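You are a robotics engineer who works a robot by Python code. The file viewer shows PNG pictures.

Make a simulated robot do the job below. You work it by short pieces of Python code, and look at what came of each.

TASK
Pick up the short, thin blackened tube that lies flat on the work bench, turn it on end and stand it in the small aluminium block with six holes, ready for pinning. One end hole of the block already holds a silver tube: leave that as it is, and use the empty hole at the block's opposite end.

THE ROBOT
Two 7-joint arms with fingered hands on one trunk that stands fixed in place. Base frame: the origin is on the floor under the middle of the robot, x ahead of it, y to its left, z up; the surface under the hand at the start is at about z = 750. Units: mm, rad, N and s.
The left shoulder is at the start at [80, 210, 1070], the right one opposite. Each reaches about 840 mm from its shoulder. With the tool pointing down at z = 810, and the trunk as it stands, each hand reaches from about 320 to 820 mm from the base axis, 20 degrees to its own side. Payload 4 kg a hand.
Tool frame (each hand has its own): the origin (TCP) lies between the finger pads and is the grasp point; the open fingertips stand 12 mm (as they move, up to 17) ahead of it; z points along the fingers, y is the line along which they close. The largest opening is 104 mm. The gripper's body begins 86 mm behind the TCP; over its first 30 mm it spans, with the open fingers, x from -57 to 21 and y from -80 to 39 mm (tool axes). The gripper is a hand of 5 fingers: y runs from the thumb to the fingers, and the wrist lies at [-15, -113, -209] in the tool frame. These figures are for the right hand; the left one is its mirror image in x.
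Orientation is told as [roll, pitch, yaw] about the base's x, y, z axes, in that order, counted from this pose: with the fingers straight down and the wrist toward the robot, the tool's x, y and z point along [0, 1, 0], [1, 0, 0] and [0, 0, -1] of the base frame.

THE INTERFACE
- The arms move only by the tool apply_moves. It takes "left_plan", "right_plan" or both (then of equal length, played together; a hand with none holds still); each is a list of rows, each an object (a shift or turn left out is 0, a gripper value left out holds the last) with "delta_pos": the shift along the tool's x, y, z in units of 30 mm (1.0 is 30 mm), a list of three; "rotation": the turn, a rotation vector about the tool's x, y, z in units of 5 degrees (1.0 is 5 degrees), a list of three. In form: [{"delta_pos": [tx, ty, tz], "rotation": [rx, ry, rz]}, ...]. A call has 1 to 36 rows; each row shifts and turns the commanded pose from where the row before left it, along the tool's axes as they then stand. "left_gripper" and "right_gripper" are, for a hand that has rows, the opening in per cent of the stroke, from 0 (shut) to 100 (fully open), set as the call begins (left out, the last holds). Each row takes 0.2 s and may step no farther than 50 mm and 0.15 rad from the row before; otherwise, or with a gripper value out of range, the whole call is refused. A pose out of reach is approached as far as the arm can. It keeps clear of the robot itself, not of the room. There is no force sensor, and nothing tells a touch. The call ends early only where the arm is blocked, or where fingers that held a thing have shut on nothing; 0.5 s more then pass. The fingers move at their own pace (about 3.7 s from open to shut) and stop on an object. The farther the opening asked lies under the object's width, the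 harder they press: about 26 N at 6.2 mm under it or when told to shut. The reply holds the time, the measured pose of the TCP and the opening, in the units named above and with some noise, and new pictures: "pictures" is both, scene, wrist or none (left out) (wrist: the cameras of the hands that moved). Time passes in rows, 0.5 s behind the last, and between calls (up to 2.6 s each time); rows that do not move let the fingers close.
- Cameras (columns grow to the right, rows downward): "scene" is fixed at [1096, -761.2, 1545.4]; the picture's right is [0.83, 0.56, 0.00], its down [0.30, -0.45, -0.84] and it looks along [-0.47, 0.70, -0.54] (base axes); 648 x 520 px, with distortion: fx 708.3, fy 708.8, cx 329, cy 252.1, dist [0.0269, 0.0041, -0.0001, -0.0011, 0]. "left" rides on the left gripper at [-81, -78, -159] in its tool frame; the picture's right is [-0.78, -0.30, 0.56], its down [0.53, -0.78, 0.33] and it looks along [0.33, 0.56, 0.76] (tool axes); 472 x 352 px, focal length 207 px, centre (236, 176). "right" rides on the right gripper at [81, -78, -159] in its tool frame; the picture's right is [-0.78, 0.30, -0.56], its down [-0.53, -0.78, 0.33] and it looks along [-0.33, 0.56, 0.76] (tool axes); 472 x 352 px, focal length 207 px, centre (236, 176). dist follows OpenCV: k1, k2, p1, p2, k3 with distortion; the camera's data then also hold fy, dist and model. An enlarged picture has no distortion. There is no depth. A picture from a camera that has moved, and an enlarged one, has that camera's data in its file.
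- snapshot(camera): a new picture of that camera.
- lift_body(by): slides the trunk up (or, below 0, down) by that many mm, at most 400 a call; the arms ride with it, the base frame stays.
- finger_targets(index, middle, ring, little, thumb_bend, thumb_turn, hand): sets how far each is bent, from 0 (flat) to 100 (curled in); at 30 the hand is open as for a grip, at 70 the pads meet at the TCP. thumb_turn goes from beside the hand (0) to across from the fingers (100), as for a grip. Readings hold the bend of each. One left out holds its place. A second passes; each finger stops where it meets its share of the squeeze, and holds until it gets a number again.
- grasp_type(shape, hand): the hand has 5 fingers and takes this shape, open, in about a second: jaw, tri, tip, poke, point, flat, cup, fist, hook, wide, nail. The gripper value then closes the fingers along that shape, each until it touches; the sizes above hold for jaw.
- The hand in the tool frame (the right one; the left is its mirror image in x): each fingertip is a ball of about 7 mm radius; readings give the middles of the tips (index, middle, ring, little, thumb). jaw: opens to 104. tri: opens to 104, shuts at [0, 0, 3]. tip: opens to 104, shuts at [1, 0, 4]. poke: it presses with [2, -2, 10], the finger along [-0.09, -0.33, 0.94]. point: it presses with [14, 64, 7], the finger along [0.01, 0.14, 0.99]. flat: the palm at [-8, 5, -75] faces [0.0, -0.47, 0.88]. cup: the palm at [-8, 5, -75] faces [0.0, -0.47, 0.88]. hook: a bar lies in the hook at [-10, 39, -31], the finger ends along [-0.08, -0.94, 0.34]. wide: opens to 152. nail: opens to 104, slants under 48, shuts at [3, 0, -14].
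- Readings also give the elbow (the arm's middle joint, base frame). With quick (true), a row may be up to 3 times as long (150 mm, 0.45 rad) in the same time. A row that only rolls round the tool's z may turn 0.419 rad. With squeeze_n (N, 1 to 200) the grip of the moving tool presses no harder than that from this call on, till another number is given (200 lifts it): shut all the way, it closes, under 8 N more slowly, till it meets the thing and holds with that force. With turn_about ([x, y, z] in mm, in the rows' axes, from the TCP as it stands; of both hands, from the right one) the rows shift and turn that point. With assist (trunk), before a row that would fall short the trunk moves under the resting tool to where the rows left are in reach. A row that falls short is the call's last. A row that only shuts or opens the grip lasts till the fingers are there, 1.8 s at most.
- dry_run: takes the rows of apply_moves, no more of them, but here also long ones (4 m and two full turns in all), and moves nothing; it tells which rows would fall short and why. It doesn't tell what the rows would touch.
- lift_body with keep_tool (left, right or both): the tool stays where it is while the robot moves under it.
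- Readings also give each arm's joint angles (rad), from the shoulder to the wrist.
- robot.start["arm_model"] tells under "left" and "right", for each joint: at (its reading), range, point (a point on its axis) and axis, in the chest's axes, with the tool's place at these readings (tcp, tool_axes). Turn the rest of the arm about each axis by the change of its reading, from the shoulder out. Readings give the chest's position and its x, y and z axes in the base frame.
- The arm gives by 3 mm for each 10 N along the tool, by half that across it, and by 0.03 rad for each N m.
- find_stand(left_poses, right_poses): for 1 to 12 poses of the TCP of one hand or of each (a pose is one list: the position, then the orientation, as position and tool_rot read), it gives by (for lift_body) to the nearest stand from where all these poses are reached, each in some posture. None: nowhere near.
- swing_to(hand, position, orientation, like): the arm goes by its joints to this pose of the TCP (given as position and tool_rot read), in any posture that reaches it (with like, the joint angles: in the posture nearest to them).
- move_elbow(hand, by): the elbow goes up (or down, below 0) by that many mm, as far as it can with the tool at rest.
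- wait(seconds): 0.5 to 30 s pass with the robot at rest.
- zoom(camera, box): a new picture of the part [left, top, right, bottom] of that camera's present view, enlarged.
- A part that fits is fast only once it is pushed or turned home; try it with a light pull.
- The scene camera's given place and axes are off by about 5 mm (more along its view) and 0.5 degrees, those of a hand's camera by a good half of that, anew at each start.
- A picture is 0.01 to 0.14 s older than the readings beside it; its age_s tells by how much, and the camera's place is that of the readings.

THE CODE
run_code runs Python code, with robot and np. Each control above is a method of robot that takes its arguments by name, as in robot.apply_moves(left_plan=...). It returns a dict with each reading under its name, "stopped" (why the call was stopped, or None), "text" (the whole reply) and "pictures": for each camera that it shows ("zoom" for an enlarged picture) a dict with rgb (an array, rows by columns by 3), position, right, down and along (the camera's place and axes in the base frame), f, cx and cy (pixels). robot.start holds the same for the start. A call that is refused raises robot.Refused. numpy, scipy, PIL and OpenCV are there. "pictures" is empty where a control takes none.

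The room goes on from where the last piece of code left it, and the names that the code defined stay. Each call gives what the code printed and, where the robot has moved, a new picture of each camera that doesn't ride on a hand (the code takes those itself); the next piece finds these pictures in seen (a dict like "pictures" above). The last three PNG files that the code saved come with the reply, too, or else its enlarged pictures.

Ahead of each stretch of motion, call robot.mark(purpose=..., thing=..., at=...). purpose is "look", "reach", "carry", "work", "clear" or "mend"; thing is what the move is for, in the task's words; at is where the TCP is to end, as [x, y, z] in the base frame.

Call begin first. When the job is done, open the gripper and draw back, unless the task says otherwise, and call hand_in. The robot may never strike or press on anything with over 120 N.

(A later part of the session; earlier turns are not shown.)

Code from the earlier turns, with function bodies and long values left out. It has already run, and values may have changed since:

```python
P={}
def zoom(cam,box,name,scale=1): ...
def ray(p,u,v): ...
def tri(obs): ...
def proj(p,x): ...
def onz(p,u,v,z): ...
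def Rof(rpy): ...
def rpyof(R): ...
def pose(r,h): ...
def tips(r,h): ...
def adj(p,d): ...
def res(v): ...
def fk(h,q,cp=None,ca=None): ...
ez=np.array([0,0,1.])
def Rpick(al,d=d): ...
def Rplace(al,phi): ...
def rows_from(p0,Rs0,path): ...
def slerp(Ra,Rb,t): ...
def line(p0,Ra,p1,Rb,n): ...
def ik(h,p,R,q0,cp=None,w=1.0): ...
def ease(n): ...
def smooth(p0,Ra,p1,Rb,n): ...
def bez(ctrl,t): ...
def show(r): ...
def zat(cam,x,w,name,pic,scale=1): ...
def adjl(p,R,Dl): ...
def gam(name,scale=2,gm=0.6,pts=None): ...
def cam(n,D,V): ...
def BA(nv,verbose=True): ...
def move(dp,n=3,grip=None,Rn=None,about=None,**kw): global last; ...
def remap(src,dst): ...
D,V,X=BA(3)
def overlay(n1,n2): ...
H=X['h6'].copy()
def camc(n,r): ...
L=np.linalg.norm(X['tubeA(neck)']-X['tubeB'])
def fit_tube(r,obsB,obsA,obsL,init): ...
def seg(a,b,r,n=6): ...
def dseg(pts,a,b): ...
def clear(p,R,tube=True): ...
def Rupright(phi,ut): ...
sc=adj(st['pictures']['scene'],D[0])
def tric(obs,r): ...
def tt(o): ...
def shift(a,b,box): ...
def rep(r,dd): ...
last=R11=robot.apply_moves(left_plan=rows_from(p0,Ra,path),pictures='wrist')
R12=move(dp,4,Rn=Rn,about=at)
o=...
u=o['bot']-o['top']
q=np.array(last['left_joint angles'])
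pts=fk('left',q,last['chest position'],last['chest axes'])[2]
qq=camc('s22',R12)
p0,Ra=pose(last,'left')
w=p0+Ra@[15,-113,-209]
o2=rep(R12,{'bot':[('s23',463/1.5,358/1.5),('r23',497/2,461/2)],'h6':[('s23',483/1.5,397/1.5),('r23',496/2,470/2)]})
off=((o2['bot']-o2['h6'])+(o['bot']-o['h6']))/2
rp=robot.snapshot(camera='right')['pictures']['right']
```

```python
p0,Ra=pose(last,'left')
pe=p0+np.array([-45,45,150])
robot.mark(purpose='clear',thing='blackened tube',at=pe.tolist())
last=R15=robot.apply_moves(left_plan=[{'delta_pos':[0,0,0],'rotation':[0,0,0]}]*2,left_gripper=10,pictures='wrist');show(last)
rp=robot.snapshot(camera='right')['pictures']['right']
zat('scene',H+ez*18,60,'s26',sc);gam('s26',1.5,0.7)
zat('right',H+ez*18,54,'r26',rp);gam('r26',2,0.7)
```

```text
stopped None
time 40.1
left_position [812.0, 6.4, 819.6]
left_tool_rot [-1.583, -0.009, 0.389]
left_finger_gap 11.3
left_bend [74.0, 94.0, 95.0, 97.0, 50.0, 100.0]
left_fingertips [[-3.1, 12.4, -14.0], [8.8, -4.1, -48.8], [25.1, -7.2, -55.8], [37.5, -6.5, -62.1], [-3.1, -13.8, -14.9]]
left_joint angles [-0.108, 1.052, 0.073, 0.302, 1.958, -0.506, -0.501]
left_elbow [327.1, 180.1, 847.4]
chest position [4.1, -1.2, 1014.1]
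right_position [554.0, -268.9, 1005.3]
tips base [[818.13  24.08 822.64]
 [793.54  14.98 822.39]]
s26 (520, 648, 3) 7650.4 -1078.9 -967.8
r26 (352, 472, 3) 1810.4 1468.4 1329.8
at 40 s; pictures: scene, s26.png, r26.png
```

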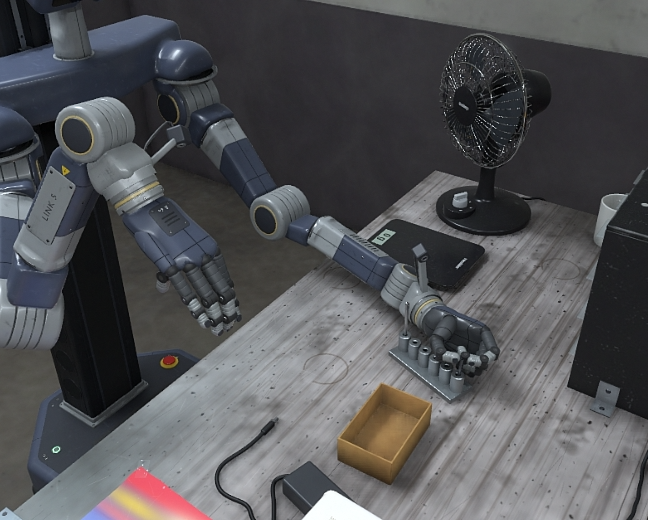

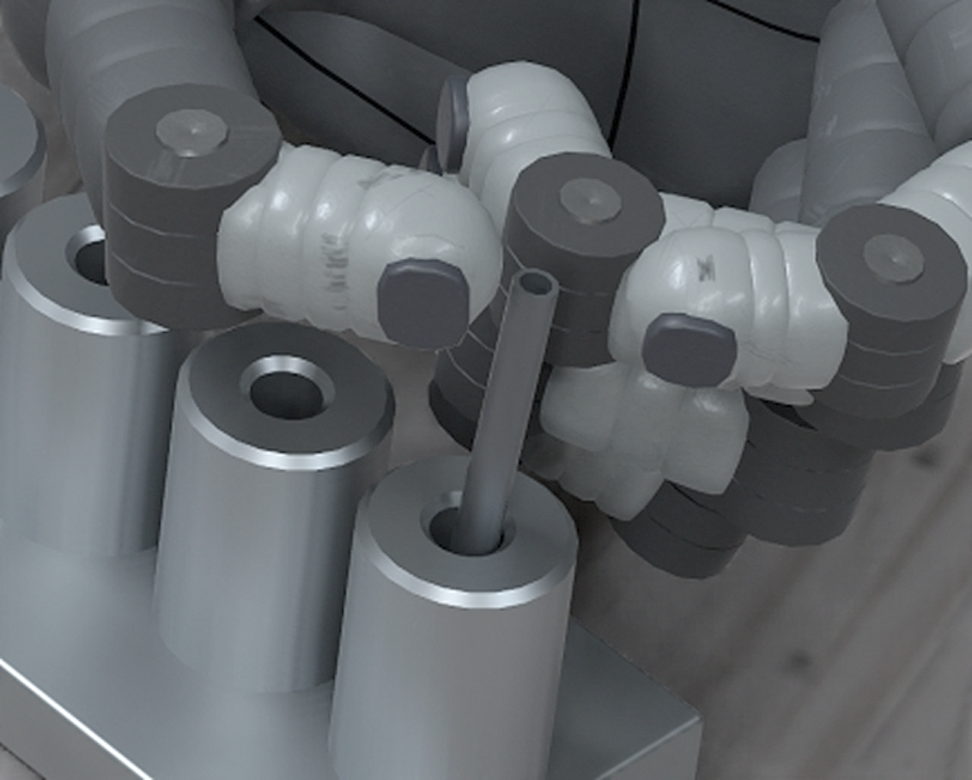

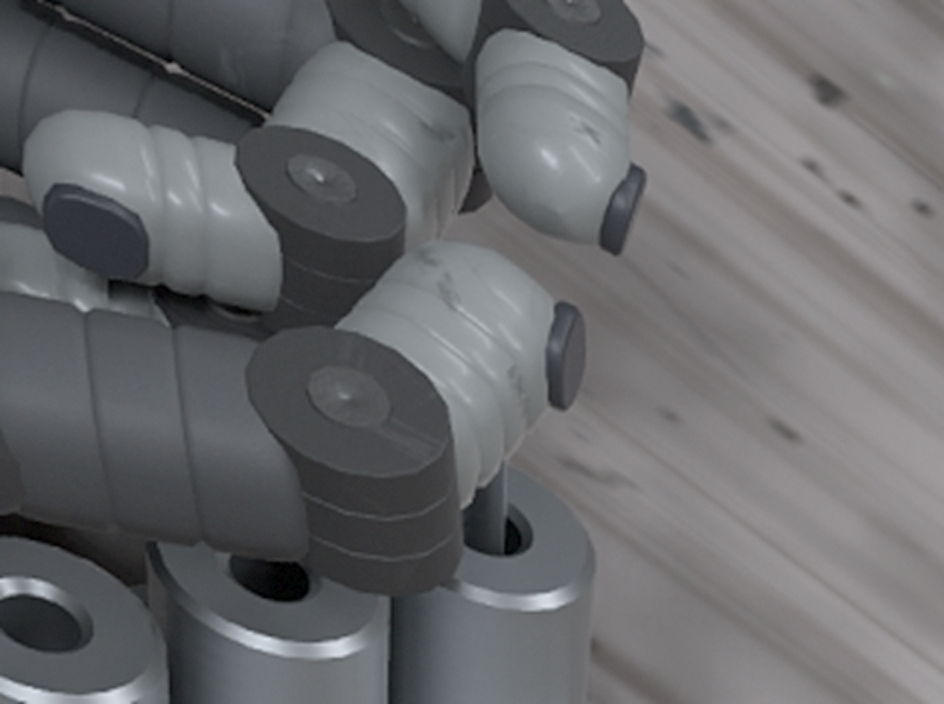

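```python
p0,Ra=pose(last,'left');back=-Ra[:,2].copy();back[2]=0
pe=p0+back*50+np.array([-15,0,150])
robot.mark(purpose='clear',thing='blackened tube',at=pe.tolist())
path=[(bez([p0,p0+back*35+ez*35,p0+back*45+ez*100,pe],t),Ra) for t in ease(11)]
print([[float(x) for x in clear(p,R,False)] for p,R in path])
assert min(clear(p,R,False)[0] for p,R in path)>15
last=R16=robot.apply_moves(left_plan=rows_from(p0,Ra,path),left_gripper=70,pictures='wrist');show(last)
rp=robot.snapshot(camera='right')['pictures']['right']
zat('scene',H+ez*14,60,'s27',sc);gam('s27',1.5,0.8)
zat('right',H+ez*14,54,'r27',rp);gam('r27',2,0.8)
P['s_blk4']=robot.zoom(camera='scene',box=[365,292,505,405])['pictures']['zoom'];overlay('s_blk','s_blk4')
```

```text
[[20.7, 108.0, 7.7, 753.5], [26.0, 108.0, 14.3, 760.8], [33.3, 108.0, 24.8, 772.9], [34.8, 12.0, 39.4, 789.5], [38.0, 12.0, 57.4, 809.6], [48.5, 12.0, 76.3, 831.5], [63.1, 12.0, 95.2, 853.1], [73.7, 107.0, 112.4, 872.4], [82.7, 107.0, 126.0, 887.6], [88.9, 106.0, 134.9, 897.5], [91.2, 106.0, 138.0, 901.0]]
stopped None
time 43.5
left_position [778.8, 51.8, 970.3]
left_tool_rot [-1.583, -0.009, 0.389]
left_finger_gap 75.1
left_bend [41.0, 93.0, 95.0, 96.0, 42.0, 100.0]
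left_fingertips [[0.2, 43.4, 4.7], [9.0, -3.5, -47.2], [25.4, -7.1, -56.1], [36.4, -8.3, -62.0], [0.2, -43.9, 2.7]]
left_joint angles [0.208, 1.018, -0.492, 0.958, 1.29, -0.438, 0.771]
left_elbow [318.8, 265.3, 841.1]
chest position [4.0, -0.9, 1014.0]
right_position [554.0, -268.7, 1005.3]
tips base [[820.74  63.91 970.55]
 [739.21  32.65 969.74]]
s27 (520, 648, 3) 7660.9 -1069.6 -991.0
r27 (352, 472, 3) 1810.4 1468.4 1312.3
at 44 s; pictures: scene, s27.png, r27.png, ov.png
```

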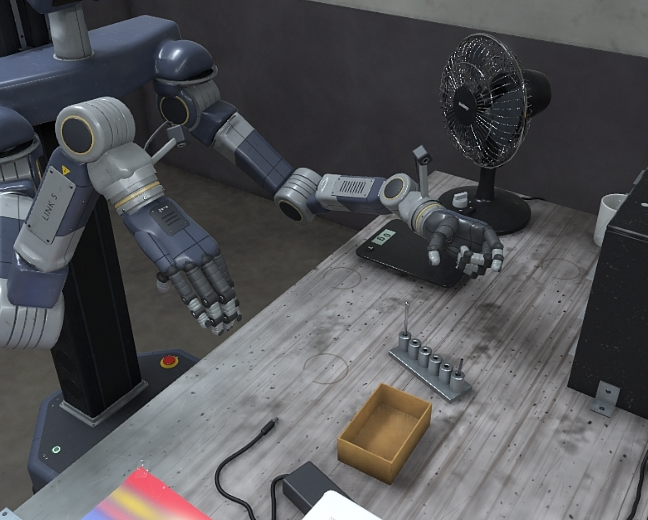

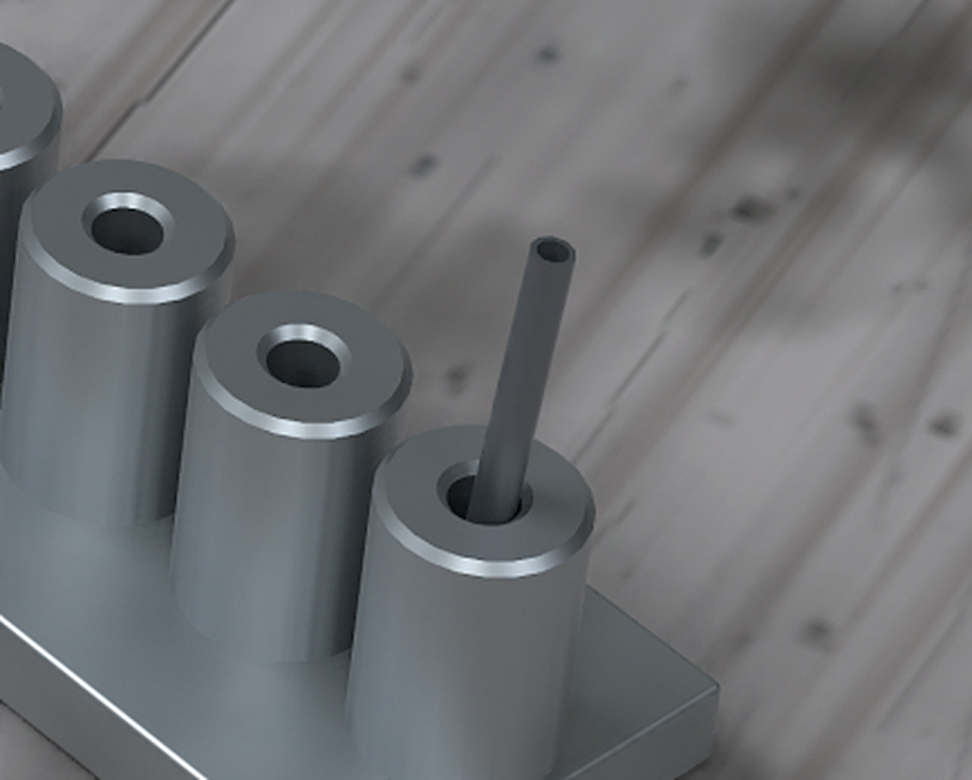

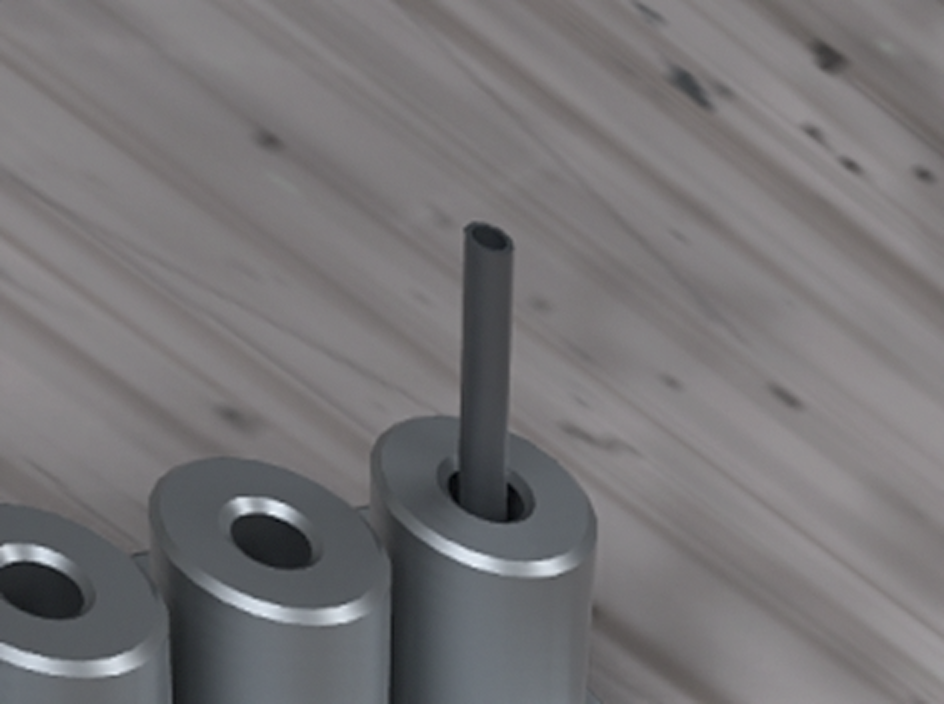

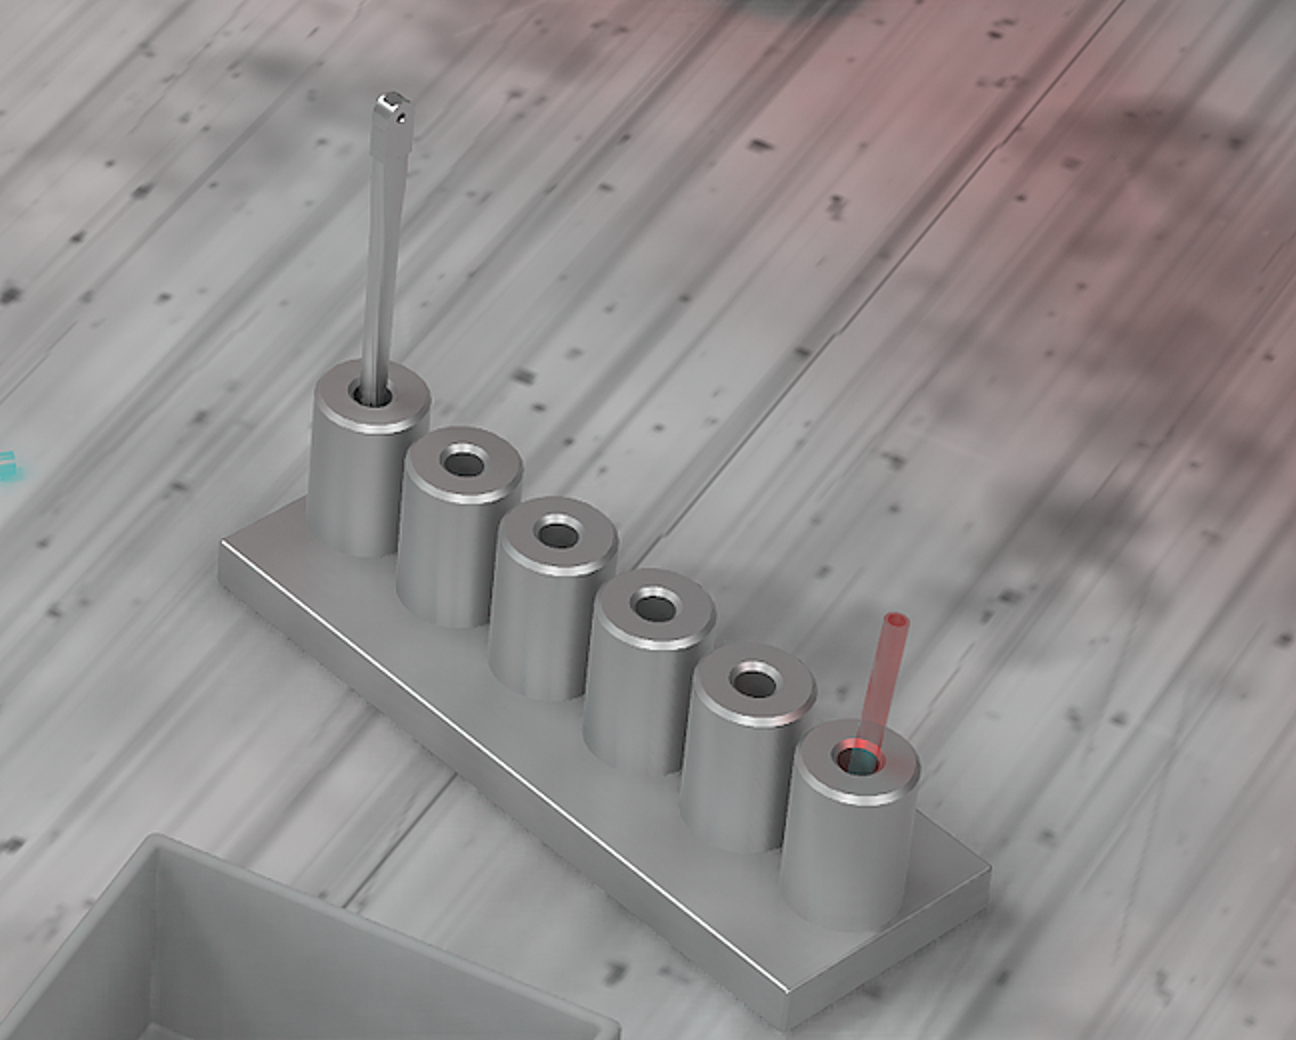

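```python
o=rep(R16,{'top':[('s27',553/1.5,250/1.5),('r27',489/2,237/2)],'h6':[('s27',485/1.5,493/1.5),('r27',488/2,487/2)]})
v=o['top']-o['h6'];print(v,'depth',L-np.linalg.norm(v),'post height',X['h6'][2]-X['cornerB'][2])
```

```text
top [804.19  21.19 817.95] [152.91  10.52  36.09] [0.37, 0.37]
h6 [801.85  18.48 788.06] [182.78   7.05  37.34] [0.27, 0.27]
[ 2.34  2.71 29.89] depth 30.2933422945048 post height 31.004659980354973
at 44 s; pictures: none, as the robot has not moved
```

Request:
hand_in()

```text
Handed in.
```

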